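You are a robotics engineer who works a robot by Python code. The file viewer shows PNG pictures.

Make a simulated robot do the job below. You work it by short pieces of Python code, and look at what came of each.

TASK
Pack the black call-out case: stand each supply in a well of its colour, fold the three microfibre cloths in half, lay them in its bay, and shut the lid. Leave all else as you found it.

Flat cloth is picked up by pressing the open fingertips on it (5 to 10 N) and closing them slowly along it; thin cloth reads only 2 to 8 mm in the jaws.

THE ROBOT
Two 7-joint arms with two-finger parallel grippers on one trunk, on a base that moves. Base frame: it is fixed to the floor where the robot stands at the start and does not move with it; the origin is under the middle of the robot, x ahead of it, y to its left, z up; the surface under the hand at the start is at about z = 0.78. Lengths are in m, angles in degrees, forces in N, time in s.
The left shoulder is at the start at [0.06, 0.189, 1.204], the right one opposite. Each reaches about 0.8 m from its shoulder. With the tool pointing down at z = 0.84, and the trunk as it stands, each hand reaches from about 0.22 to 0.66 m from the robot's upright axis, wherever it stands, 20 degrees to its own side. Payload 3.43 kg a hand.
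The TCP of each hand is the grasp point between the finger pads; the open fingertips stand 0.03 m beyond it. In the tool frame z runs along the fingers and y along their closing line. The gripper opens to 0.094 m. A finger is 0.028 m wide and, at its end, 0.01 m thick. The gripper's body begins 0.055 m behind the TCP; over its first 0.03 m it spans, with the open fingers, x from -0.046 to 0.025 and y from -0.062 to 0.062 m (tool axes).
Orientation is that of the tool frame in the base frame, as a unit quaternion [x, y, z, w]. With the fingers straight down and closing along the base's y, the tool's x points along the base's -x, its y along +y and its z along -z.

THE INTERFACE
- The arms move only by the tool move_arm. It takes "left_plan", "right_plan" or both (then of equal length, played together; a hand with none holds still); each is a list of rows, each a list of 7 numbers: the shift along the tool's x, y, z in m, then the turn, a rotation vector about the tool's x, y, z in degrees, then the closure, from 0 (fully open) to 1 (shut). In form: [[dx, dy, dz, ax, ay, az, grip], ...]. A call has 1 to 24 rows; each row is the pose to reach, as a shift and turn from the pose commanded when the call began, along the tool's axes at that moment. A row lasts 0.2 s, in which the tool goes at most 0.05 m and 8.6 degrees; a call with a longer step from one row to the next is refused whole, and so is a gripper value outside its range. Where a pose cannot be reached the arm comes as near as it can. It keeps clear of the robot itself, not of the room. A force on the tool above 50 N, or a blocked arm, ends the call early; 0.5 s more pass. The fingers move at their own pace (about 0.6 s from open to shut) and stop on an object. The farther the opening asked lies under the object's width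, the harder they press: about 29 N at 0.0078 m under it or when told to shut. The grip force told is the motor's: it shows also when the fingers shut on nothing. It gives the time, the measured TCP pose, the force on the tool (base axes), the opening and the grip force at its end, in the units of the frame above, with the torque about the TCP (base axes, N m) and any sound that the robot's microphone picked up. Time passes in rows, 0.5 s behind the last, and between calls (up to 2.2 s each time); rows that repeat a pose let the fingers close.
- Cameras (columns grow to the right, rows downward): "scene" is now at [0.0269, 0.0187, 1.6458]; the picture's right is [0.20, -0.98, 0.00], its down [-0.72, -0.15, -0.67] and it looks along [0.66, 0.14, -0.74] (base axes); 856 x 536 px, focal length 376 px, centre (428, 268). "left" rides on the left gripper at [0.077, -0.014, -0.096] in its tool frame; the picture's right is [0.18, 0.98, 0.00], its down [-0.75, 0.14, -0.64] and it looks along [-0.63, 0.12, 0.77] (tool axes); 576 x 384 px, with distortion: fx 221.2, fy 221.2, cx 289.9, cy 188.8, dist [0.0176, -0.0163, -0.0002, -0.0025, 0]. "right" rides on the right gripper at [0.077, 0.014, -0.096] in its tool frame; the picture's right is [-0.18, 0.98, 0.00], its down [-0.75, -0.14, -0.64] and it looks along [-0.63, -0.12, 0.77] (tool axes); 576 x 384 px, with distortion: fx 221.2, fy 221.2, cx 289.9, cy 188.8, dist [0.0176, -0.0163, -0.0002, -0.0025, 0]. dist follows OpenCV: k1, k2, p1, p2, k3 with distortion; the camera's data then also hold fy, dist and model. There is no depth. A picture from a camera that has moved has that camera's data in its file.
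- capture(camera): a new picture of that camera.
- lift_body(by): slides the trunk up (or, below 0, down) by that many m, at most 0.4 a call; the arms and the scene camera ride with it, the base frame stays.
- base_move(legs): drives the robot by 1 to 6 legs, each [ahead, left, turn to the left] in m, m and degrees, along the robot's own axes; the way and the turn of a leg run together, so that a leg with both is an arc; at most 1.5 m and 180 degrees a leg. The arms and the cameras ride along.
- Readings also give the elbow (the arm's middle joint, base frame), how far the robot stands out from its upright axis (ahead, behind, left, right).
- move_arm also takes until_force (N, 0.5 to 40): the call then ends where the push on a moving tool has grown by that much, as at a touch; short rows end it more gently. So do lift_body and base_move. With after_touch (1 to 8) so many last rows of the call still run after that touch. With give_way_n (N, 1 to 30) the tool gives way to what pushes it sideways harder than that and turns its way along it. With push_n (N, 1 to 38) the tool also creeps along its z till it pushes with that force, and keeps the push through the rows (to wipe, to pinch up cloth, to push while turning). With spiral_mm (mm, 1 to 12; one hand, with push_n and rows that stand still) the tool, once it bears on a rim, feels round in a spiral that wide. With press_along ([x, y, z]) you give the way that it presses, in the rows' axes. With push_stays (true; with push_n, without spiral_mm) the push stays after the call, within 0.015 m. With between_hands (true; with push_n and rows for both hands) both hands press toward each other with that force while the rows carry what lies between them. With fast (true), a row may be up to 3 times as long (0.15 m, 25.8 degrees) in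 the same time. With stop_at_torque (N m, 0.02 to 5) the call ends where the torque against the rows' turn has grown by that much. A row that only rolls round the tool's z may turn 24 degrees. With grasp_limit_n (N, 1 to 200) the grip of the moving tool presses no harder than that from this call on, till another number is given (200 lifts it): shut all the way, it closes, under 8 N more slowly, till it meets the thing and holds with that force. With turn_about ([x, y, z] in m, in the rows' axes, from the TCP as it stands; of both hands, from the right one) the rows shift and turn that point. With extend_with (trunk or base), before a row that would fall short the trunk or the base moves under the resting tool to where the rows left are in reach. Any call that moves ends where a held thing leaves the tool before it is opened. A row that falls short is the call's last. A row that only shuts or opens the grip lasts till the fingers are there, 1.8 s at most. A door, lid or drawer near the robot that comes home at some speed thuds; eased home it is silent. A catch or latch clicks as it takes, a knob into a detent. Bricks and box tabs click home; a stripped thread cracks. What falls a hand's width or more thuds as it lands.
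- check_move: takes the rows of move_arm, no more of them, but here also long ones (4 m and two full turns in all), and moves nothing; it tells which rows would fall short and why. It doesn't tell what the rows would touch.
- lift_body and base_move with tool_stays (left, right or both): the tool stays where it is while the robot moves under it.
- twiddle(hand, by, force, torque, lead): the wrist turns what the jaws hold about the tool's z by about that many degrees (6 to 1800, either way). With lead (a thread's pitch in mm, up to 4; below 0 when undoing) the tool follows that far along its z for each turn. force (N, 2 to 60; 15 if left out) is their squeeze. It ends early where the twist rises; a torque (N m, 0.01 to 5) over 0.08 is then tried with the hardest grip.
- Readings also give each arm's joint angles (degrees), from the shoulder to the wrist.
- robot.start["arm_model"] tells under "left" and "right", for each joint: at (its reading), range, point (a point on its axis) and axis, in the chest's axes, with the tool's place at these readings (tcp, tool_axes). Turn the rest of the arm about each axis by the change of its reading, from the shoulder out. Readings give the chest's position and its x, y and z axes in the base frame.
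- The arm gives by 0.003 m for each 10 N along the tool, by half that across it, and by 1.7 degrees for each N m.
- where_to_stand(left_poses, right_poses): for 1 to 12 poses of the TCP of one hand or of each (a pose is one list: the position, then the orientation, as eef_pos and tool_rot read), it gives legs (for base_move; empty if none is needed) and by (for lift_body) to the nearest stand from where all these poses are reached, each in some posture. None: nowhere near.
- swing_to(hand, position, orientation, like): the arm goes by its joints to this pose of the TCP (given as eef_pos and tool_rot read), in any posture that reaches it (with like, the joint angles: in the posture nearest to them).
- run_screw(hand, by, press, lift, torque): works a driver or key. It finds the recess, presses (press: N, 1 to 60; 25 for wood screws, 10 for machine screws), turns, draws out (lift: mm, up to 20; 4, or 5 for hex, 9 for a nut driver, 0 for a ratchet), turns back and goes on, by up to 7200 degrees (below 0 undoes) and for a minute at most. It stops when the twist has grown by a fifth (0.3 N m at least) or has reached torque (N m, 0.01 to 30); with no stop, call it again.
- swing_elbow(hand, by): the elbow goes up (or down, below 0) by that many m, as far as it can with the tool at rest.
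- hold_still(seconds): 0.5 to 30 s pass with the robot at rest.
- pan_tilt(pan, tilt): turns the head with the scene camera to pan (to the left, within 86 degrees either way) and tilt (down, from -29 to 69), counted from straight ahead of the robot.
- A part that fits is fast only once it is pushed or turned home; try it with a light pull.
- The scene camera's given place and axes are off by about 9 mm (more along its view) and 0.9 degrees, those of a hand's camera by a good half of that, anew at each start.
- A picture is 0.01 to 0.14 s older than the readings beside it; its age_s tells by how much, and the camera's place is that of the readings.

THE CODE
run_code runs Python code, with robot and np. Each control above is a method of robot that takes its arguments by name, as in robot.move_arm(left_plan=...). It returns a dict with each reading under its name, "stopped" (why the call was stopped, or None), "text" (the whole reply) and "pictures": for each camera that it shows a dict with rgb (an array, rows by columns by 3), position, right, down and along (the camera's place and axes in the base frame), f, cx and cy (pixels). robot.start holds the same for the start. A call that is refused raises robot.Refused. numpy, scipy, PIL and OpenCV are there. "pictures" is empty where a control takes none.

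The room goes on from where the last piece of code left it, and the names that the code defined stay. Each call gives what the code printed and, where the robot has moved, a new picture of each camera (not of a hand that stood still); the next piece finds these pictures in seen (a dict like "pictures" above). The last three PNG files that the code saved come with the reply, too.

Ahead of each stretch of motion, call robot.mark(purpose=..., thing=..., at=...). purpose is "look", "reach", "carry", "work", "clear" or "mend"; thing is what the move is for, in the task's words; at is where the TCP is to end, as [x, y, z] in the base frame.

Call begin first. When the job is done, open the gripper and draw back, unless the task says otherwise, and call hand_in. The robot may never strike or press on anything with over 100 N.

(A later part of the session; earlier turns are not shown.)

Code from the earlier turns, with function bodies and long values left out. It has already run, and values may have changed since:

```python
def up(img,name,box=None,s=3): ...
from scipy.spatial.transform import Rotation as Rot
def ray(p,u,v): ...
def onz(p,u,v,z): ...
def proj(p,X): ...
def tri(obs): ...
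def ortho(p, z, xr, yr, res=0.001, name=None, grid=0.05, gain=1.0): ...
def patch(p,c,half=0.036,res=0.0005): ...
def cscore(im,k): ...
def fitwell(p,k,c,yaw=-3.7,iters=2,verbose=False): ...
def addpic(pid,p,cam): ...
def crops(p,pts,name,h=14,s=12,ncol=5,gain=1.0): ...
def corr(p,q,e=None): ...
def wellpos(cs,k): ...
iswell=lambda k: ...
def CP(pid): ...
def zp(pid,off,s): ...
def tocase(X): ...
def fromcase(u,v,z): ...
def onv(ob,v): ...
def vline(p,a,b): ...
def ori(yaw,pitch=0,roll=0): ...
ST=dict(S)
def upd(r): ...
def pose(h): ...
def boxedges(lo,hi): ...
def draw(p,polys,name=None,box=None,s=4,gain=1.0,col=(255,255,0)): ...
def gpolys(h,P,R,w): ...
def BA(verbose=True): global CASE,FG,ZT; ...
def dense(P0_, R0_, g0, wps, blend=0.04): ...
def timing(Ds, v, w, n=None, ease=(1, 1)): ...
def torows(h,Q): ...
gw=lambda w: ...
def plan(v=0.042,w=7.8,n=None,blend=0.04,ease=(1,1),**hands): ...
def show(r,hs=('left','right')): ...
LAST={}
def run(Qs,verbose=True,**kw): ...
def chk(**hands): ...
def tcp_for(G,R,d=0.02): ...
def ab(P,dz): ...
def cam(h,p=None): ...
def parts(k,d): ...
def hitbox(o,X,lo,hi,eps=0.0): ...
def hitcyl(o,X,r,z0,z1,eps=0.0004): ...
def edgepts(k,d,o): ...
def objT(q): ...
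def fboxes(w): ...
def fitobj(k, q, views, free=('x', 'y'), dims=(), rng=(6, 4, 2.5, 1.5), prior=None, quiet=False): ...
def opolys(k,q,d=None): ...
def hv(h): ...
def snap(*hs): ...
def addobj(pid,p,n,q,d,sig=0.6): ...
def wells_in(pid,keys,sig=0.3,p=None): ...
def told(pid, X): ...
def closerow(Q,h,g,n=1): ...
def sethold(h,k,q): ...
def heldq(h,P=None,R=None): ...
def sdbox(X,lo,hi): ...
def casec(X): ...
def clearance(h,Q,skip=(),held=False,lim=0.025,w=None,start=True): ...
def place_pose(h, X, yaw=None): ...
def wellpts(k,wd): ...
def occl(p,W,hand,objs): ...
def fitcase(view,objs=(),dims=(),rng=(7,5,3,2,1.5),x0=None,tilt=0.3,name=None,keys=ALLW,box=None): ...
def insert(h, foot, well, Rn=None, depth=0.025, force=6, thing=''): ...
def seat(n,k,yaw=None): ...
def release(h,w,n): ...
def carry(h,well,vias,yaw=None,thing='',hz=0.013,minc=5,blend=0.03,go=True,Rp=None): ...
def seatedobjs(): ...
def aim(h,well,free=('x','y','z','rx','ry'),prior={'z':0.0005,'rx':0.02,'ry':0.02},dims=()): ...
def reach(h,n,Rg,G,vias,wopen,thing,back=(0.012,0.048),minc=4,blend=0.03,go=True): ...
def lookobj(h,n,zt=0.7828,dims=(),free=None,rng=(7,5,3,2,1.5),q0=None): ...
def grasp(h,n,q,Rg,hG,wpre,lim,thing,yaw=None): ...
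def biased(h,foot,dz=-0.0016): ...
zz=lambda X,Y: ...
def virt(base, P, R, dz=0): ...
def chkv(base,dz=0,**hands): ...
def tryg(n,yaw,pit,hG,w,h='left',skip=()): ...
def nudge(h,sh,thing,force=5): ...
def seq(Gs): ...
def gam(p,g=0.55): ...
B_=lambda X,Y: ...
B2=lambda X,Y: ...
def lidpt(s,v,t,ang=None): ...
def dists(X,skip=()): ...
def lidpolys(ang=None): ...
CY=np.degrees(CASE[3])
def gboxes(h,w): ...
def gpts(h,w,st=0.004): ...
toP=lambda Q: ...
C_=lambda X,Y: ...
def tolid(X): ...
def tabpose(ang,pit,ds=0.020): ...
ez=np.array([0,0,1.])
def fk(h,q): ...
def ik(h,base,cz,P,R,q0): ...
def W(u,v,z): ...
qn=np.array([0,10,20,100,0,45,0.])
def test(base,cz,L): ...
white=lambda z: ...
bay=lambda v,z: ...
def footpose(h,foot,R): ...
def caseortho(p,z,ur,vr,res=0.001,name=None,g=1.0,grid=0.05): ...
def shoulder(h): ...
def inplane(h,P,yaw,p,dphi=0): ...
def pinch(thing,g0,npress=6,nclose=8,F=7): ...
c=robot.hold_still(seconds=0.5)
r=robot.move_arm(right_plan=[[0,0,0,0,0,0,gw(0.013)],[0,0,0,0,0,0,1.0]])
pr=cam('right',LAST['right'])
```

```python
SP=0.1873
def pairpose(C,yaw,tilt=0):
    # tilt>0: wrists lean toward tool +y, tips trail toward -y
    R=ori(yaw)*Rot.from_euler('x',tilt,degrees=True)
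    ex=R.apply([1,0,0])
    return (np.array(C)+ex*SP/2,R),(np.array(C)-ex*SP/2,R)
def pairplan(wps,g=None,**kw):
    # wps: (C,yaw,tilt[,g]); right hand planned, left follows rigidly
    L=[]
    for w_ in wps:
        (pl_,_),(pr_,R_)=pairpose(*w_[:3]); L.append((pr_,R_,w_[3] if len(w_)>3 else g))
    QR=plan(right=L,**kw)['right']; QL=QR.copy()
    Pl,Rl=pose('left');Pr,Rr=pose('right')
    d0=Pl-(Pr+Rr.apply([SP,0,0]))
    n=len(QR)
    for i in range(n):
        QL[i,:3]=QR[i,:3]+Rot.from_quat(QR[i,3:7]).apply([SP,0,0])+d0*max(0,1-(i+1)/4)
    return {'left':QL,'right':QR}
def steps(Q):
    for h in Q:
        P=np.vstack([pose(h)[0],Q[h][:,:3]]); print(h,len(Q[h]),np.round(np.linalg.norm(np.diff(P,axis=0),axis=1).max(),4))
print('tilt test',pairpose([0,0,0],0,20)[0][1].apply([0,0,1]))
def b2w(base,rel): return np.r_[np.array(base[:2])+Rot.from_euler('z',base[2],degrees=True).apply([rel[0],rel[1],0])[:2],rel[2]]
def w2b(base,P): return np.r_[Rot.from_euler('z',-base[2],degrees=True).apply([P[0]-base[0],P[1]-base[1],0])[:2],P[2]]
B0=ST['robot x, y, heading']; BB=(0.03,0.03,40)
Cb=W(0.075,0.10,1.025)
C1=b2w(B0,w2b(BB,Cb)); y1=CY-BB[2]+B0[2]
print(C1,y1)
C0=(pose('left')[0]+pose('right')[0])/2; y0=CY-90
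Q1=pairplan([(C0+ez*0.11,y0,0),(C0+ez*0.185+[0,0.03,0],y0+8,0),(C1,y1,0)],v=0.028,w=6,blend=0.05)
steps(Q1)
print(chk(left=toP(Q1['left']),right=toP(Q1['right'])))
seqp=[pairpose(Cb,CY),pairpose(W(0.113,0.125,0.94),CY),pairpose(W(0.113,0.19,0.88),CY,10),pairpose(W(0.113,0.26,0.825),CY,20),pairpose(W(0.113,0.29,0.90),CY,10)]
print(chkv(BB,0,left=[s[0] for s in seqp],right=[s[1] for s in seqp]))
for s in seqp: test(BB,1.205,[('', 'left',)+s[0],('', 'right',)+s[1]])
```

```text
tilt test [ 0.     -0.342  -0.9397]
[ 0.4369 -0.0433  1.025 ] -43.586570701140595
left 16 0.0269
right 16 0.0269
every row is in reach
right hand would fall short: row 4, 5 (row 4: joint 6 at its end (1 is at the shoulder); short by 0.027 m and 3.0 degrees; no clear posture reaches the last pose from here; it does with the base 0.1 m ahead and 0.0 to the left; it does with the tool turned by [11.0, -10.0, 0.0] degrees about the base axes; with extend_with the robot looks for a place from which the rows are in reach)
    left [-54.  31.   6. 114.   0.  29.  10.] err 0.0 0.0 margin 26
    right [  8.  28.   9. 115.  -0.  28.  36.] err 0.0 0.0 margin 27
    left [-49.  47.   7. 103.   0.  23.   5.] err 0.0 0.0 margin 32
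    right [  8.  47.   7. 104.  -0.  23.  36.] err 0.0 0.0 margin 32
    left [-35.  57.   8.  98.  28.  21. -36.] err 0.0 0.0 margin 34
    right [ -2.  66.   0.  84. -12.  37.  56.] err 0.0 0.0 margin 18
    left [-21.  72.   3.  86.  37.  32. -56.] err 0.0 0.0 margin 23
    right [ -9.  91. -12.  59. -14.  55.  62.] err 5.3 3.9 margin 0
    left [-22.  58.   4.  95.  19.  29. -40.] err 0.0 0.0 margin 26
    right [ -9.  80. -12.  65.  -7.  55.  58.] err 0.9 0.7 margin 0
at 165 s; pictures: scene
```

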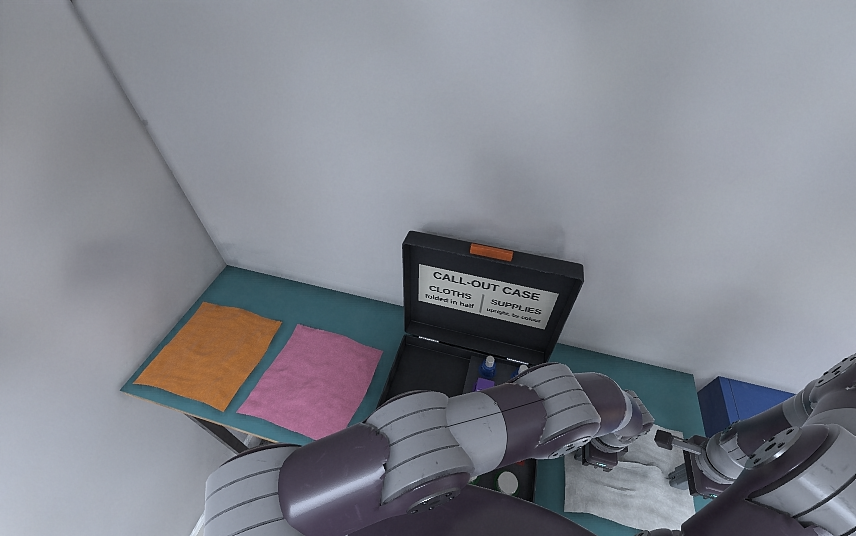

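```python
seqp=[pairpose(Cb,CY),pairpose(W(0.113,0.125,0.94),CY),pairpose(W(0.113,0.19,0.88),CY,10),pairpose(W(0.113,0.26,0.825),CY,20),pairpose(W(0.113,0.285,0.90),CY,5)]
for BBt in [(0.05,0.07,42),(0.05,0.10,45),(0.06,0.125,45),(0.06,0.125,50),(0.04,0.125,50),(0.0888,0.1251,50)]:
    print(BBt,chkv(BBt,0,left=[s[0] for s in seqp],right=[s[1] for s in seqp]))
    for s in [seqp[0],seqp[3]]: test(BBt,1.205,[('', 'left',)+s[0],('', 'right',)+s[1]])
```

```text
(0.05, 0.07, 42) left hand would fall short: row 2 (row 2: the arm would meet the robot's body; short by 0.077 m and 0.0 degrees; another posture of the arm reaches the last pose; with extend_with the robot looks for a place from which the rows are in reach)
    left [-62.  30.   7. 114.   0.  29.  16.] err 0.0 0.0 margin 26
    right [ 15.  17.  20. 119.  -0.  24.  31.] err 0.0 0.0 margin 28
    left [-28.  69.   5.  92.  45.  28. -61.] err 0.0 0.0 margin 27
    right [ -6.  83.  -5.  69. -16.  50.  64.] err 0.0 0.0 margin 5
(0.05, 0.1, 45) left hand would fall short: row 1, 2 (row 1: the arm would meet the robot's body; short by 0.075 m and 13.0 degrees; another posture of the arm reaches the last pose; with extend_with the robot looks for a place from which the rows are in reach)
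    left [-68.  34.   4. 111.   0.  31.  19.] err 0.0 0.0 margin 24
    right [ 24.  13.  24. 121.  -0.  22.  25.] err 0.0 0.0 margin 26
    left [-34.  69.   5.  91.  46.  28. -58.] err 0.0 0.0 margin 27
    right [ -0.  77.  -2.  79. -19.  42.  66.] err 0.0 0.0 margin 13
(0.06, 0.125, 45) left hand would fall short: row 1, 2 (row 1: the arm would meet the robot's body; short by 0.101 m and 17.0 degrees; another posture of the arm reaches the last pose; with extend_with the robot looks for a place from which the rows are in reach)
right hand would fall short: row 1 (row 1: the arm would meet the other arm; short by 0.027 m and 5.0 degrees; another posture of the arm reaches the last pose; with extend_with the robot looks for a place from which the rows are in reach)
    left [-72.  34.   4. 111.   0.  32.  23.] err 0.0 0.0 margin 23
    right [ 28.   9.  26. 124.  -0.  21.  21.] err 0.0 0.0 margin 23
    left [-38.  68.   7.  94.  52.  25. -61.] err 0.0 0.0 margin 30
    right [  1.  74.   1.  86. -22.  37.  68.] err 0.0 0.0 margin 18
(0.06, 0.125, 50) left hand would fall short: row 1, 2, 3 (row 1: the arm would meet the robot's body; short by 0.11 m and 16.0 degrees; another posture of the arm reaches the last pose; with extend_with the robot looks for a place from which the rows are in reach)
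right hand would fall short: row 1 (row 1: the arm would meet the other arm; short by 0.019 m and 3.0 degrees; another posture of the arm reaches the last pose; with extend_with the robot looks for a place from which the rows are in reach)
    left [-75.  36.   3. 109.   0.  33.  21.] err 0.0 0.0 margin 22
    right [ 36.   7.  28. 125.  -0.  20.  18.] err 0.0 0.0 margin 22
    left [-42.  69.   6.  90.  47.  27. -56.] err 0.0 0.0 margin 28
    right [  7.  72.   2.  90. -25.  34.  70.] err 0.0 0.0 margin 21
(0.04, 0.125, 50) left hand would fall short: row 1, 2 (row 1: the arm would meet the robot's body; short by 0.096 m and 14.0 degrees; another posture of the arm reaches the last pose; with extend_with the robot looks for a place from which the rows are in reach)
    left [-74.  39.   1. 105.   0.  36.  20.] err 0.0 0.0 margin 19
    right [ 37.  11.  25. 123.  -0.  21.  17.] err 0.0 0.0 margin 24
    left [-42.  72.   4.  85.  42.  30. -50.] err 0.0 0.0 margin 25
    right [  9.  73.   1.  86. -24.  37.  67.] err 0.0 0.0 margin 18
(0.0888, 0.1251, 50) left hand would fall short: row 1 (row 1: the arm would meet the robot's body; short by 0.131 m and 18.0 degrees; another posture of the arm reaches the last pose; with extend_with the robot looks for a place from which the rows are in reach)
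right hand would fall short: row 1 (row 1: the arm would meet the other arm; short by 0.049 m and 8.0 degrees; another posture of the arm reaches the last pose; with extend_with the robot looks for a place from which the rows are in reach)
    left [-77.  31.   6. 114.   0.  30.  23.] err 0.0 0.0 margin 25
    right [ 34.   2.  31. 130.  -0.  17.  20.] err 0.0 0.0 margin 17
    left [-41.  67.   8.  96.  55.  24. -67.] err 0.0 0.0 margin 31
    right [  4.  70.   3.  94. -26.  31.  74.] err 0.0 0.0 margin 24
at 165 s; pictures: scene
```

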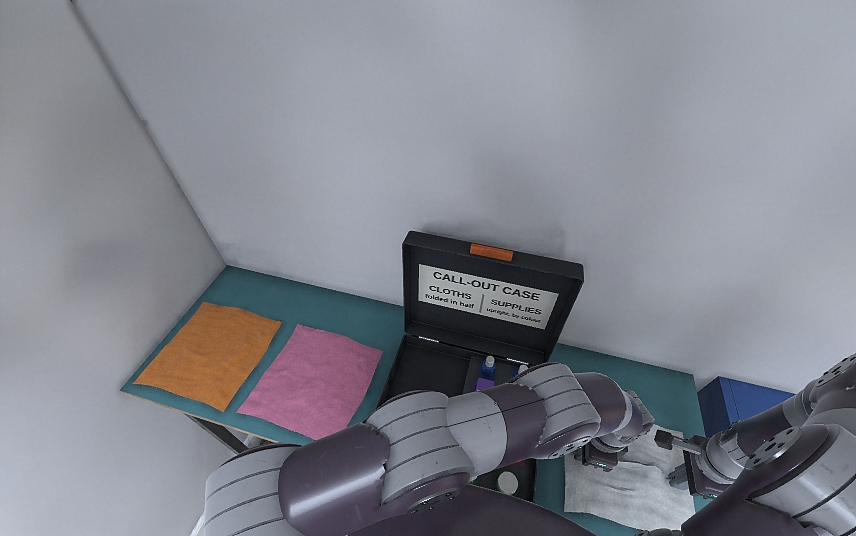

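```python
Cb=W(0.08,0.13,1.025)
seqp=[pairpose(Cb,CY),pairpose(W(0.113,0.125,0.94),CY),pairpose(W(0.113,0.19,0.88),CY,10),pairpose(W(0.113,0.26,0.825),CY,20),pairpose(W(0.113,0.28,0.90),CY,5)]
for BBt in [(0.06,0.03,35),(0.08,0.03,35),(0.10,0.03,35),(0.08,0.0,40),(0.10,0.0,35),(0.08,0.06,30),(0.10,0.06,28),(0.06,0.08,30),(0.09,0.03,28),(0.07,0.05,35)]:
    c=chkv(BBt,0,left=[s[0] for s in seqp],right=[s[1] for s in seqp])
    qa=ik('left',BBt,1.205,*seqp[1][0],qn)[0]; qb_=ik('right',BBt,1.205,*seqp[3][1],qn)[0]
    print(BBt,'L J1 %.0f R J6 %.0f'%(qa[0],qb_[5]),str(c)[:110].replace('\n',' | '))
```

```text
(0.06, 0.03, 35) L J1 -46 R J6 55 right hand would fall short: row 4 (row 4: joint 6 at its end (1 is at the shoulder); short by 0.027 m and 3.0
(0.08, 0.03, 35) L J1 -47 R J6 55 right hand would fall short: row 4 (row 4: joint 6 at its end (1 is at the shoulder); short by 0.017 m and 2.0
(0.1, 0.03, 35) L J1 -48 R J6 55 right hand would fall short: row 4 (row 4: joint 6 at its end (1 is at the shoulder); short by 0.009 m and 1.0
(0.08, 0.0, 40) L J1 -46 R J6 55 right hand would fall short: row 4 (row 4: joint 6 at its end (1 is at the shoulder); short by 0.022 m and 2.0
(0.1, 0.0, 35) L J1 -43 R J6 55 right hand would fall short: row 4 (row 4: joint 6 at its end (1 is at the shoulder); short by 0.028 m and 3.0
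(0.08, 0.06, 30) L J1 -49 R J6 55 right hand would fall short: row 4 (row 4: joint 6 at its end (1 is at the shoulder); short by 0.01 m and 1.0 
(0.1, 0.06, 28) L J1 -48 R J6 55 left hand would fall short: row 1, 2 (row 1: the arm would meet the robot's body; short by 0.071 m and 13.0 de
(0.06, 0.08, 30) L J1 -51 R J6 55 right hand would fall short: row 4 (row 4: joint 6 at its end (1 is at the shoulder); short by 0.008 m and 1.0
(0.09, 0.03, 28) L J1 -43 R J6 55 right hand would fall short: row 4, 5 (row 4: joint 6 at its end (1 is at the shoulder); short by 0.031 m and 
(0.07, 0.05, 35) L J1 -50 R J6 55 right hand would fall short: row 4 (row 4: joint 6 at its end (1 is at the shoulder); short by 0.009 m and 1.0
at 165 s; pictures: scene
```

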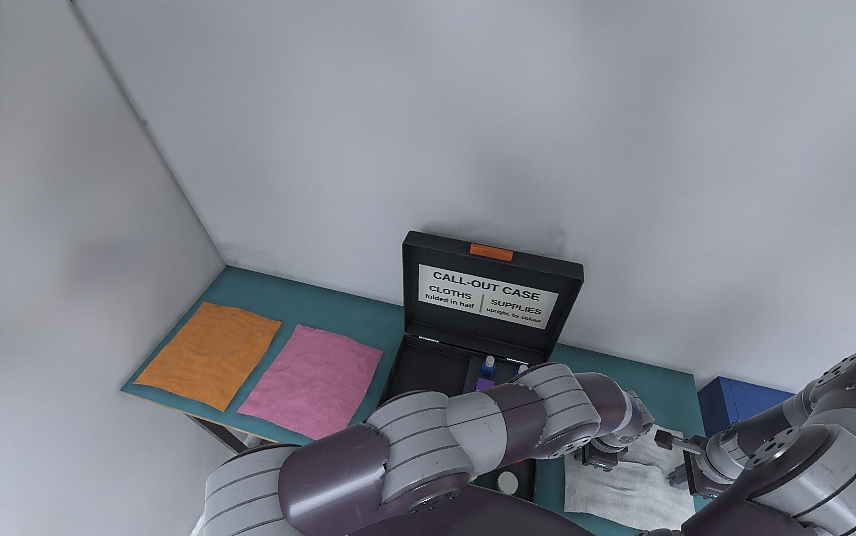

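```python
BB=(0.07,0.05,35)
Cb=W(0.085,0.125,1.025)
seqp=[pairpose(Cb,CY),pairpose(W(0.113,0.125,0.94),CY),pairpose(W(0.113,0.19,0.88),CY,7),pairpose(W(0.113,0.258,0.825),CY,14),pairpose(W(0.113,0.275,0.90),CY,3)]
print(chkv(BB,0,left=[s[0] for s in seqp],right=[s[1] for s in seqp]))
C1=b2w(B0,w2b(BB,Cb)); y1=CY-BB[2]+B0[2]; print(C1,y1)
Q1=pairplan([(C0+ez*0.11,y0,0),(C0+ez*0.19+[0,0.03,0],y0+8,0),(C1,y1,0)],v=0.032,w=6.5,blend=0.05)
steps(Q1)
print(chk(left=toP(Q1['left']),right=toP(Q1['right'])))
clearance('right',Q1['right'],lim=0.06); clearance('left',Q1['left'],lim=0.06)
for i in range(len(Q1['left'])): print(np.round(tocase(Q1['left'][i,:3]),3),np.round(tocase(Q1['right'][i,:3]),3))
def sweep(Ba,Bb,Pq,n=10):
    out=[]
    for t in np.linspace(0,1,n):
        B=np.array(Ba)*(1-t)+np.array(Bb)*t
        out.append(np.r_[b2w(B,w2b(Ba,Pq[:3])),(Rot.from_euler('z',B[2]-Ba[2],degrees=True)*Rot.from_quat(Pq[3:7])).as_quat(),1.0])
    return np.array(out)
S=sweep(B0,BB,Q1['right'][-1]); clearance('right',S,lim=0.1,start=False); print(np.round([tocase(s[:3]) for s in S],3))
```

```text
every row is in reach
[0.4294 0.0073 1.025 ] -38.586570701140595
left 16 0.0307
right 16 0.0306
every row is in reach
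clear mm (row): {'lid': (41, 16.0), 'table': (1, 0.0)}
clear mm (row): {'table': (1, 0.0)}
[ 0.103 -0.151  0.826] [ 0.102 -0.338  0.826]
[ 0.103 -0.151  0.852] [ 0.103 -0.338  0.852]
[ 0.103 -0.151  0.883] [ 0.103 -0.338  0.883]
[ 0.102 -0.15   0.913] [ 0.103 -0.337  0.913]
[ 0.099 -0.143  0.943] [ 0.106 -0.33   0.943]
[ 0.093 -0.133  0.972] [ 0.11  -0.319  0.972]
[ 0.086 -0.118  0.996] [ 0.115 -0.303  0.996]
[ 0.077 -0.094  1.005] [ 0.123 -0.275  1.005]
[ 0.067 -0.07   1.008] [ 0.132 -0.246  1.008]
[ 0.058 -0.048  1.011] [ 0.14  -0.216  1.011]
[ 0.05  -0.028  1.014] [ 0.149 -0.187  1.014]
[ 0.043 -0.009  1.016] [ 0.157 -0.158  1.016]
[0.038 0.008 1.019] [ 0.166 -0.129  1.019]
[0.033 0.024 1.022] [ 0.174 -0.099  1.022]
[0.031 0.035 1.024] [ 0.181 -0.077  1.024]
[0.03  0.04  1.025] [ 0.184 -0.067  1.025]
clear mm (row): {'lid': (32, 3.0), 'tab': (39, 5.0)}
[[ 0.184 -0.067  1.025]
 [ 0.191 -0.047  1.025]
 [ 0.197 -0.026  1.025]
 [ 0.2   -0.004  1.025]
 [ 0.202  0.017  1.025]
 [ 0.201  0.039  1.025]
 [ 0.199  0.061  1.025]
 [ 0.194  0.083  1.025]
 [ 0.187  0.104  1.025]
 [ 0.179  0.125  1.025]]
at 165 s; pictures: scene
```

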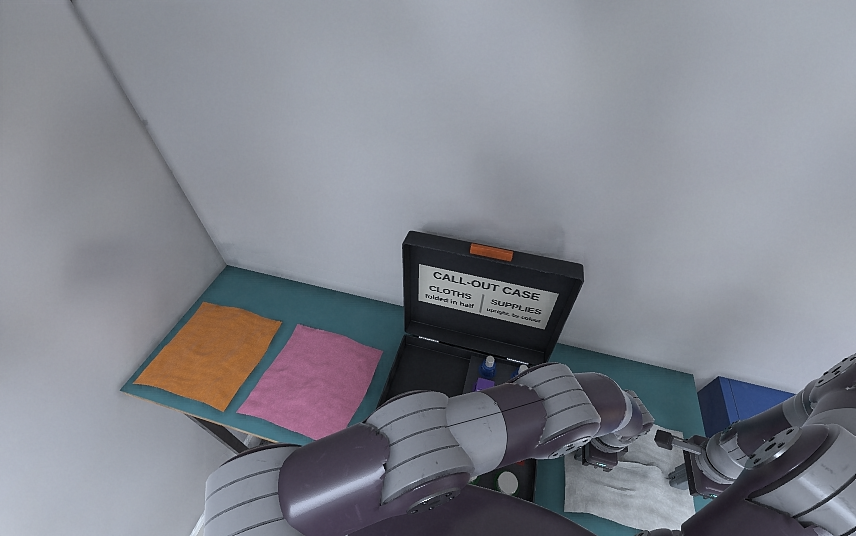

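```python
SP=0.1845
Q1=pairplan([(C0+ez*0.12,y0,0),(C0+ez*0.18+[0,0.02,0],y0+6,0)],v=0.028,w=6.5,blend=0.05)
steps(Q1)
robot.mark(purpose='work',thing='white microfibre cloth (fold in half by lifting its midline)',at=Q1['left'][-1,:3].tolist())
r=run(Q1)
```

```text
left 9 0.0248
right 9 0.0248
t 166.8 stopped: None
left [0.4065, -0.1099, 0.9895] [0.693, 0.721, 0.0, -0.002] F [-0.2, -0.2, -0.1] w 0.0024 gf 29.0 q [-59.1, 49.0, 11.5, 73.4, 0.0, 46.2, -28.7]
right [0.4127, -0.2951, 0.9892] [0.696, 0.718, -0.001, 0.001] F [0.1, -0.3, 0.1] w 0.0026 gf 13.4 q [41.6, 20.7, 30.5, 104.0, -0.4, 24.6, 47.1]
  > left joints allow a turn about the tool's z of: [140.0, -200.0]
  > right joints allow a turn about the tool's z of: [120.0, -210.0]
  err mm [ 0.3  0.9 -2.8] deg [0.16 0.17 0.16] chest z 1.2054
  err mm [-0.3  0.1 -3.1] deg [-0.16 -0.   -0.33] chest z 1.2054
at 167 s; pictures: scene, right, left
```

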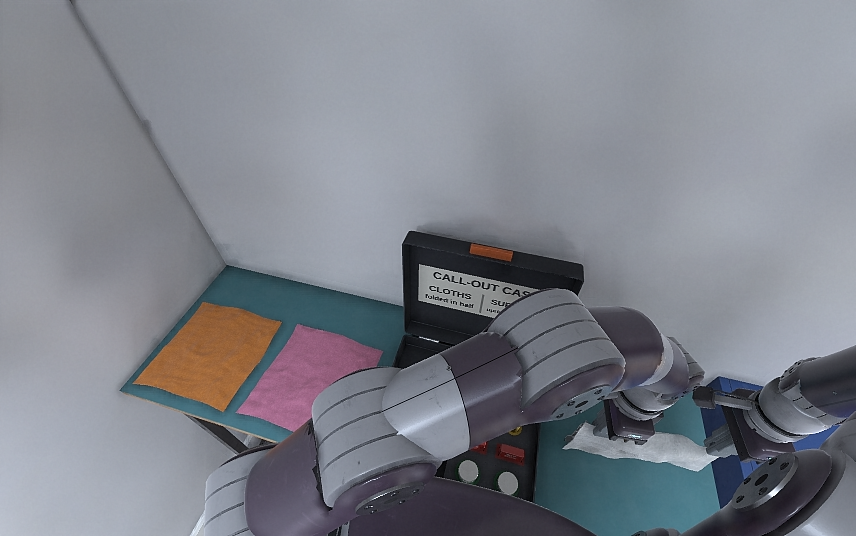

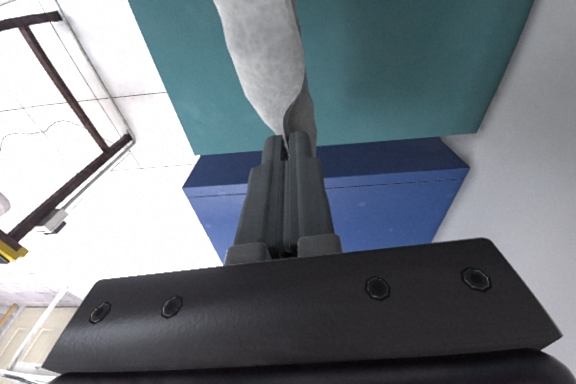

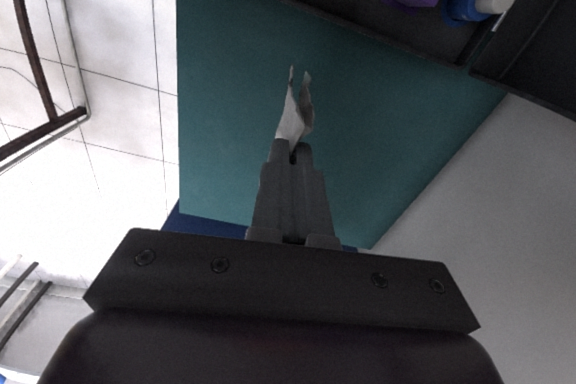

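```python
snap('scene','left','right')
ps=cam('scene',LAST['scene']); pr=cam('right',LAST['right']); pl=cam('left',LAST['left'])
draw(ps,[],'a.png',(540,380,760,500),6,1.0)
draw(pl,[],'b.png',(240,50,350,180),7,1.8)
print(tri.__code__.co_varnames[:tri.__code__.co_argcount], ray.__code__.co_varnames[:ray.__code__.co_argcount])
```

```text
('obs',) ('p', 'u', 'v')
at 168 s; pictures: a.png, b.png
```

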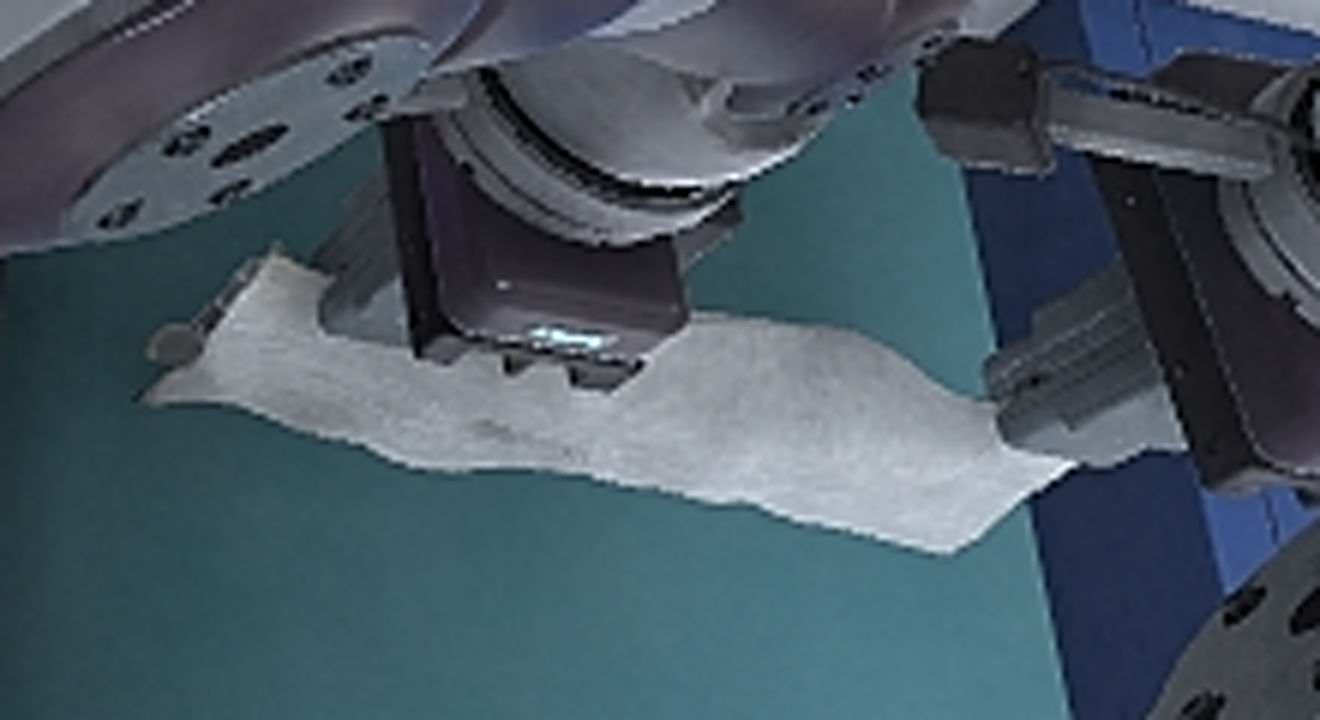

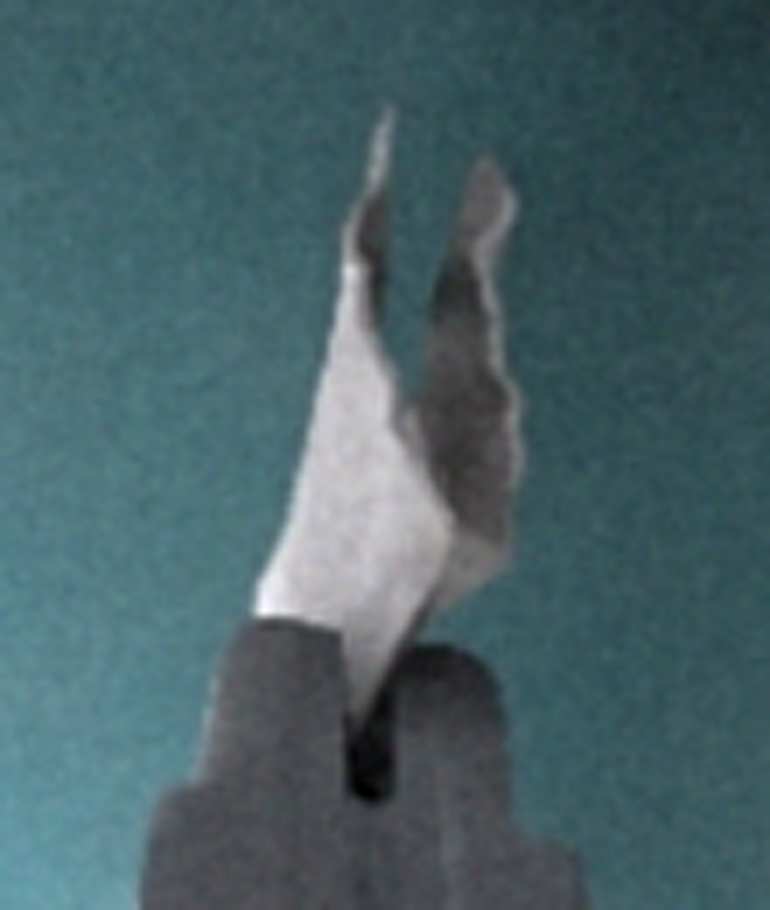

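```python
def tri2(obs):
    A=np.zeros((3,3));b=np.zeros(3)
    rs=[]
    for p,u,v in obs:
        d=np.array(ray(p,u,v),float).ravel()[-3:]; d/=np.linalg.norm(d); M=np.eye(3)-np.outer(d,d); A+=M; b+=M@p['position']; rs.append((p['position'],M))
    X=np.linalg.solve(A,b); return X,[round(float(np.linalg.norm(M@(X-o)))*1000,1) for o,M in rs]
Pl,Rl=pose('left')
for nm,(a,b) in {'near':((143,400),(390,102)),'far':((150,350),(487,155)),'top':((275,248),(452,525))}.items():
    X,e=tri2([(ps,540+a[0]/6,380+a[1]/6),(pl,240+b[0]/7,50+b[1]/7)])
    print(nm,X,Rl.inv().apply(X-Pl),e)
```

```text
near [ 0.4055 -0.0749  0.8454] [0.0346 0.0008 0.1441] [0.4, 0.4]
far [ 0.4195 -0.0763  0.8524] [0.0326 0.0147 0.1372] [0.2, 0.2]
top [ 0.4076 -0.0764  0.9801] [0.0334 0.0025 0.0095] [0.3, 0.3]
at 168 s; pictures: none, as the robot has not moved
```

```python
def leg(Bt):
    B=ST['robot x, y, heading']; th=np.radians(Bt[2]-B[2])
    d=w2b(B,[Bt[0],Bt[1],0]); s=np.sinc(th/2/np.pi)
    v=Rot.from_euler('z',-th/2).apply(d)/s
    return [float(v[0]),float(v[1]),float(np.degrees(th))]
Q1=pairplan([(C1,y1,0)],v=0.036,w=7,blend=0.05); steps(Q1)
c=chk(left=toP(Q1['left']),right=toP(Q1['right'])); print(c)
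if 'every row' in c:
    robot.mark(purpose='carry',thing='white microfibre cloth',at=pairpose(Cb,CY)[0][0].tolist())
    r=run(Q1)
    lg=leg(BB); print(lg)
    r=robot.base_move(legs=[lg]); upd(r); show(r); print(ST['robot x, y, heading'])
    print(tocase(pose('left')[0]),tocase(pose('right')[0]))
```

```text
left 9 0.0295
right 9 0.0355
every row is in reach
t 169.9 stopped: None
left [0.3577, 0.0649, 1.0246] [0.331, 0.944, -0.001, 0.0] F [0.0, 0.0, -0.2] w 0.0024 gf 28.8 q [-50.6, 15.6, 24.7, 113.3, 0.1, 26.3, 11.8]
right [0.5011, -0.0506, 1.0255] [0.331, 0.944, 0.002, -0.002] F [-0.1, -0.4, 0.2] w 0.0026 gf 13.6 q [-1.8, 16.6, 27.9, 105.0, 0.4, 30.6, 40.2]
  > left joints allow a turn about the tool's z of: [180.0, -160.0]
  > right joints allow a turn about the tool's z of: [130.0, -210.0]
  err mm [ 0.4  0.1 -0.4] deg [-0.11  0.04 -0.06] chest z 1.2055
  err mm [-0.4 -0.3  0.5] deg [ 0.29  0.14 -0.06] chest z 1.2055
[-0.04128317175488528, -0.06678528857402123, 34.7]
t 172.4 stopped: None
left [0.3261, 0.1524, 1.0246] [0.039, 0.999, 0.0, 0.0] F [-0.1, -0.1, -0.1] w 0.0024 gf 29.4 q [-50.6, 15.7, 24.7, 113.2, 0.1, 26.3, 11.8]
right [0.5094, 0.1374, 1.0256] [0.039, 0.999, 0.002, -0.002] F [0.1, -0.1, 0.0] w 0.0026 gf 13.8 q [-1.8, 16.6, 27.9, 105.0, 0.5, 30.6, 40.1]
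[0.0718, 0.0549, 34.3]
[-0.0061  0.1241  1.0246] [0.1778 0.1216 1.0256]
at 172 s; pictures: scene, right, left
```

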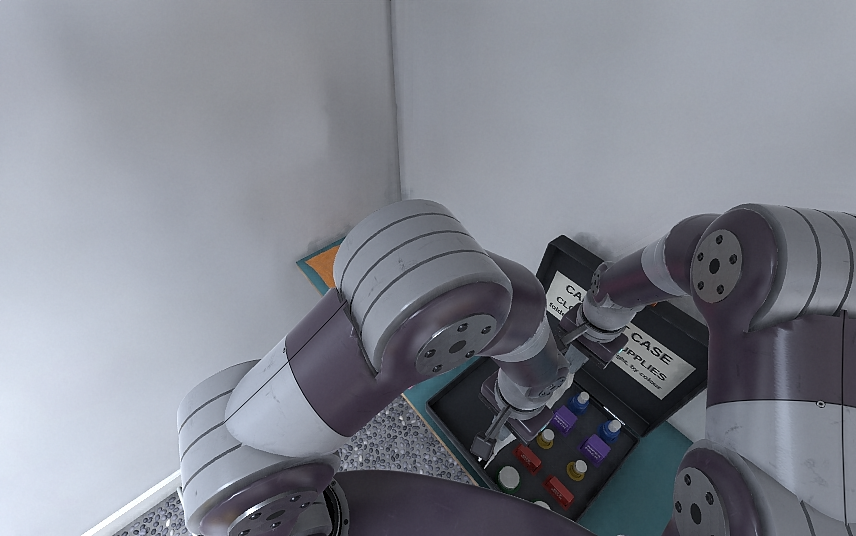

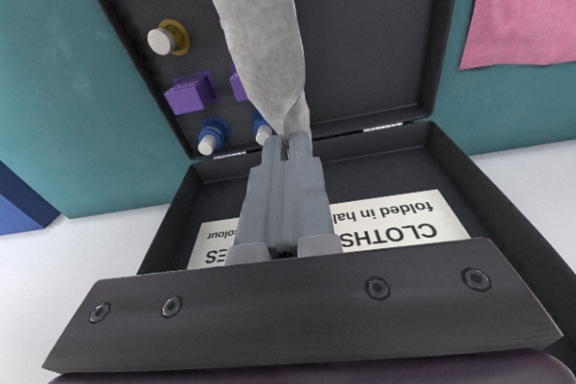

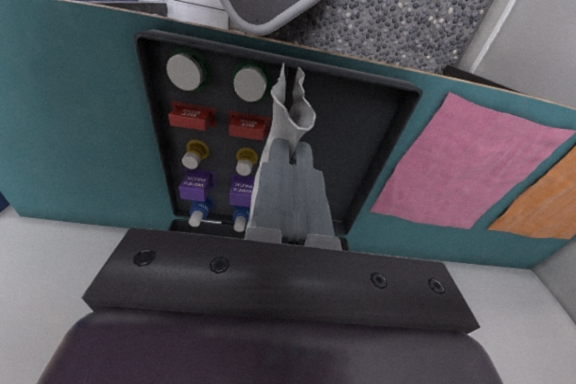

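```python
snap('scene','left','right')
ps=cam('scene',LAST['scene']); pr=cam('right',LAST['right']); pl=cam('left',LAST['left'])
def rect(u0,u1,v0,v1,z,n=12):
    c=[(u0,v0),(u1,v0),(u1,v1),(u0,v1),(u0,v0)]
    return np.array([W(a[0]+(b[0]-a[0])*t,a[1]+(b[1]-a[1])*t,z) for a,b in zip(c[:-1],c[1:]) for t in np.linspace(0,1,n)])
def casepolys():
    return [rect(-0.034,0.260,-0.053,0.298,0.824),rect(-0.029,0.256,0.124,0.294,0.787),rect(-0.029,0.256,0.124,0.124,0.8066)]
def gdraw(p,polys,name,box,s,g=0.55):
    q=dict(p); q['rgb']=(255*(p['rgb']/255.)**g).astype(np.uint8); draw(q,polys,name,box,s,1.0)
gdraw(pl,casepolys(),'a.png',(120,10,460,260),4)
gdraw(pr,casepolys(),'b.png',(90,0,480,200),4)
```

```text
at 173 s; pictures: a.png, b.png
```

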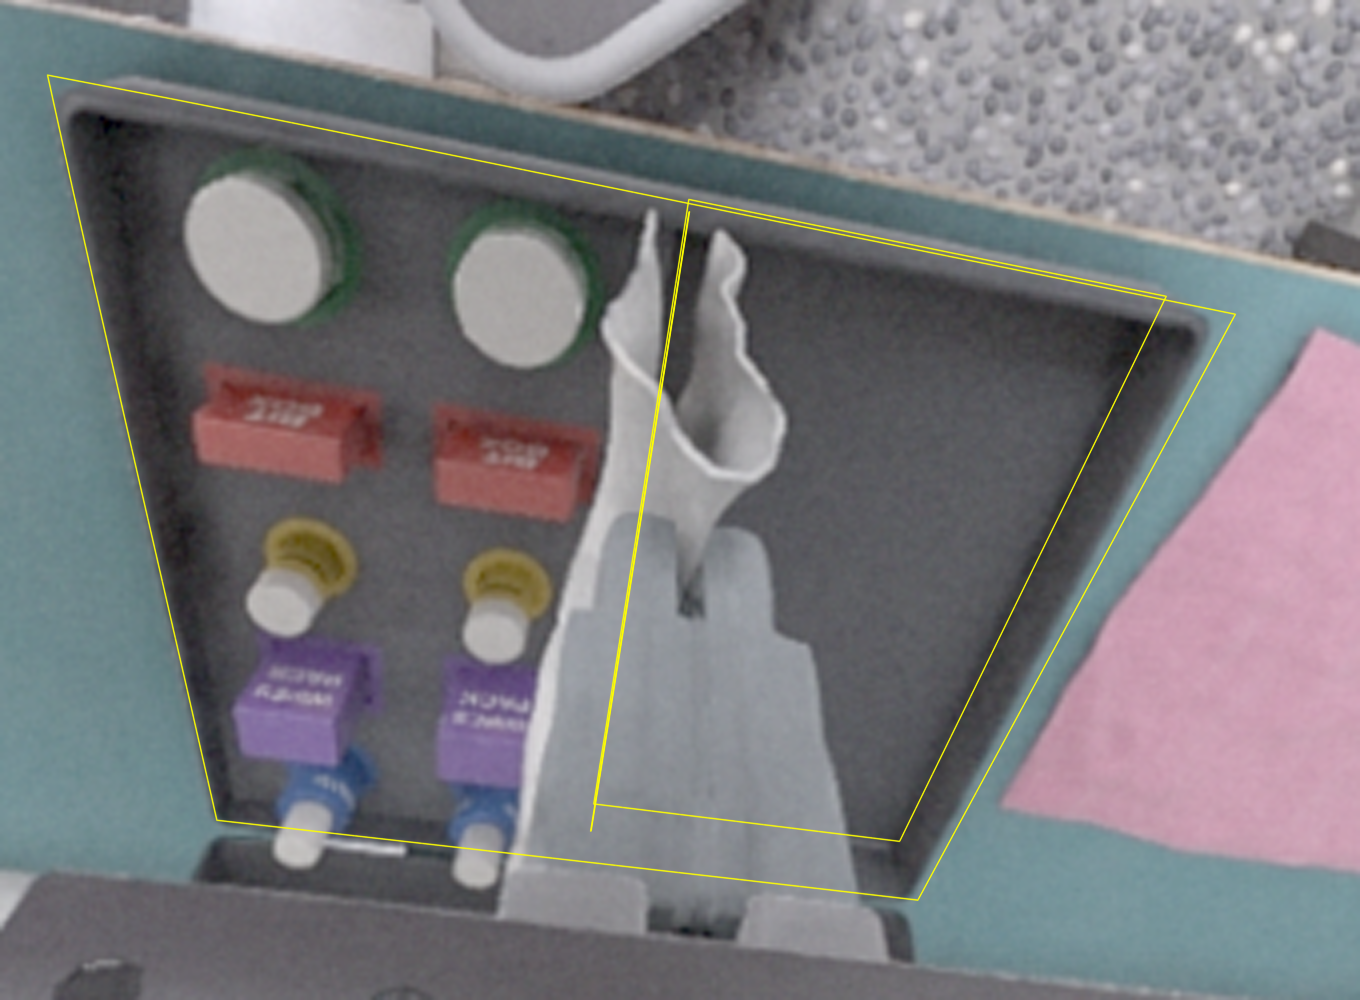

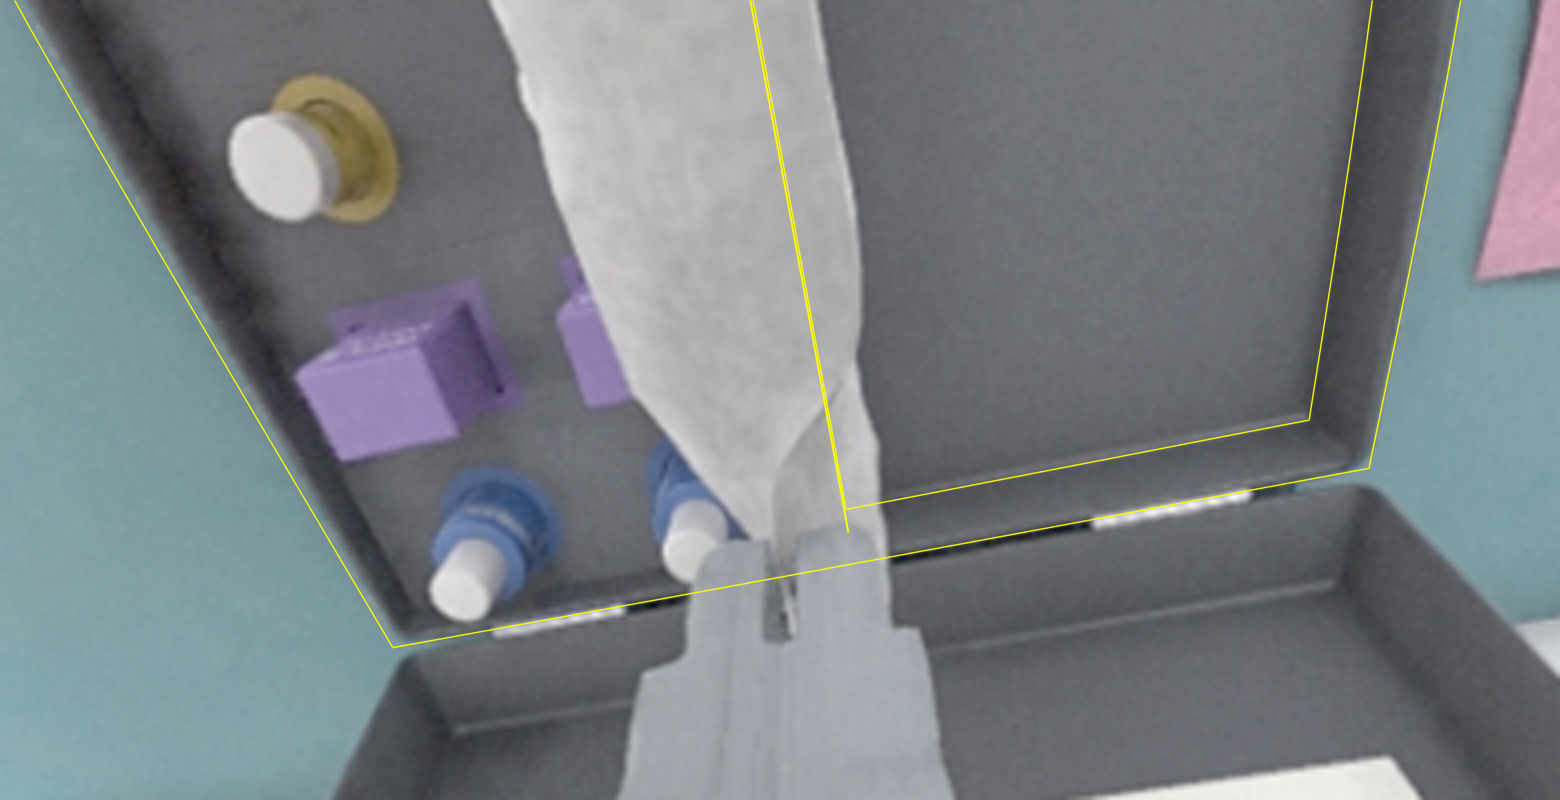

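```python
def tipsC(u,v,z,tilt): 
    R=ori(CY)*Rot.from_euler('x',tilt,degrees=True)
    return (W(u,v,z)-R.apply([0,0,0.03]),CY,tilt)
UC=0.114
Q2=pairplan([tipsC(UC,0.119,0.94,0),tipsC(UC,0.140,0.897,2),tipsC(UC,0.20,0.845,8),tipsC(UC,0.252,0.801,14)],v=0.016,blend=0.02)
steps(Q2)
print(chk(left=toP(Q2['left']),right=toP(Q2['right'])))
clearance('right',Q2['right']); clearance('left',Q2['left'])
```

```text
left 18 0.016
right 18 0.016
every row is in reach
clear mm (row): {'lid': (17, 18.0), 'rim': (18, 18.0), 'table': (17, 18.0)}
clear mm (row): {'rim': (18, 18.0), 'table': (17, 18.0)}
at 173 s; pictures: scene
```

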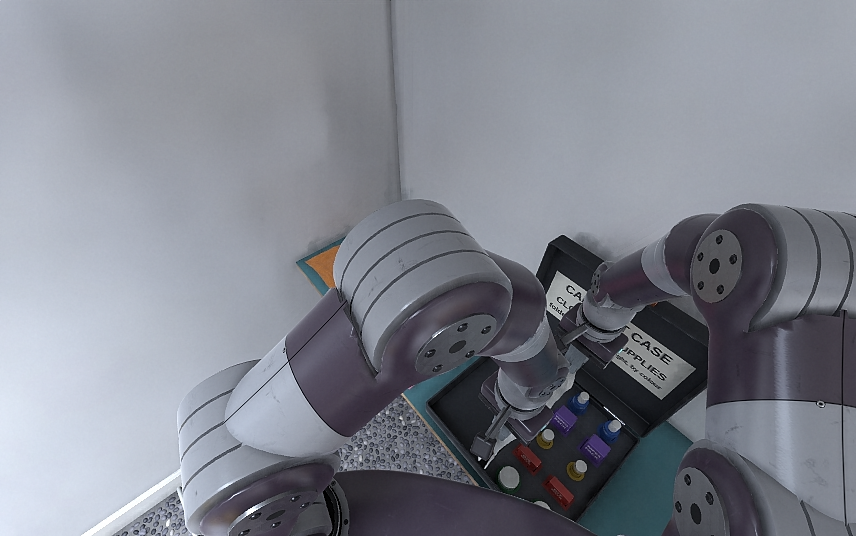

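```python
robot.mark(purpose='carry',thing='white microfibre cloth (lay it folded in the bay)',at=Q2['left'][-1,:3].tolist())
r=run(Q2)
snap('scene','left','right')
ps=cam('scene',LAST['scene']); pr=cam('right',LAST['right']); pl=cam('left',LAST['left'])
gdraw(pl,[],'a.png',(0,0,576,280),2.5 if False else 2,0.7)
gdraw(pr,[],'b.png',(0,0,576,280),2,0.7)
gdraw(ps,[],'c.png',(400,290,660,530),4,0.7)
```

```text
t 177.8 stopped: None
left [0.3625, 0.2849, 0.8297] [0.034, 0.992, -0.122, -0.003] F [0.0, -0.3, 0.3] w 0.0024 gf 28.8 q [-19.9, 42.5, 48.5, 75.8, 38.1, 21.8, -54.9]
right [0.5465, 0.2732, 0.8306] [0.035, 0.992, -0.119, -0.005] F [0.2, -0.6, -0.1] w 0.0026 gf 12.9 q [-16.2, 72.3, 16.1, 53.7, -10.4, 49.4, 62.0]
  > left joints allow a turn about the tool's z of: [130.0, -240.0]
  > right joints allow a turn about the tool's z of: [110.0, -230.0]
  err mm [-0.5 -0.4 -0.4] deg [-0.03 -0.13 -0.02] chest z 1.2055
  err mm [-0.6  0.4  0.5] deg [ 0.32  0.07 -0.17] chest z 1.2055
at 178 s; pictures: scene, right, left, a.png, b.png, c.png
```

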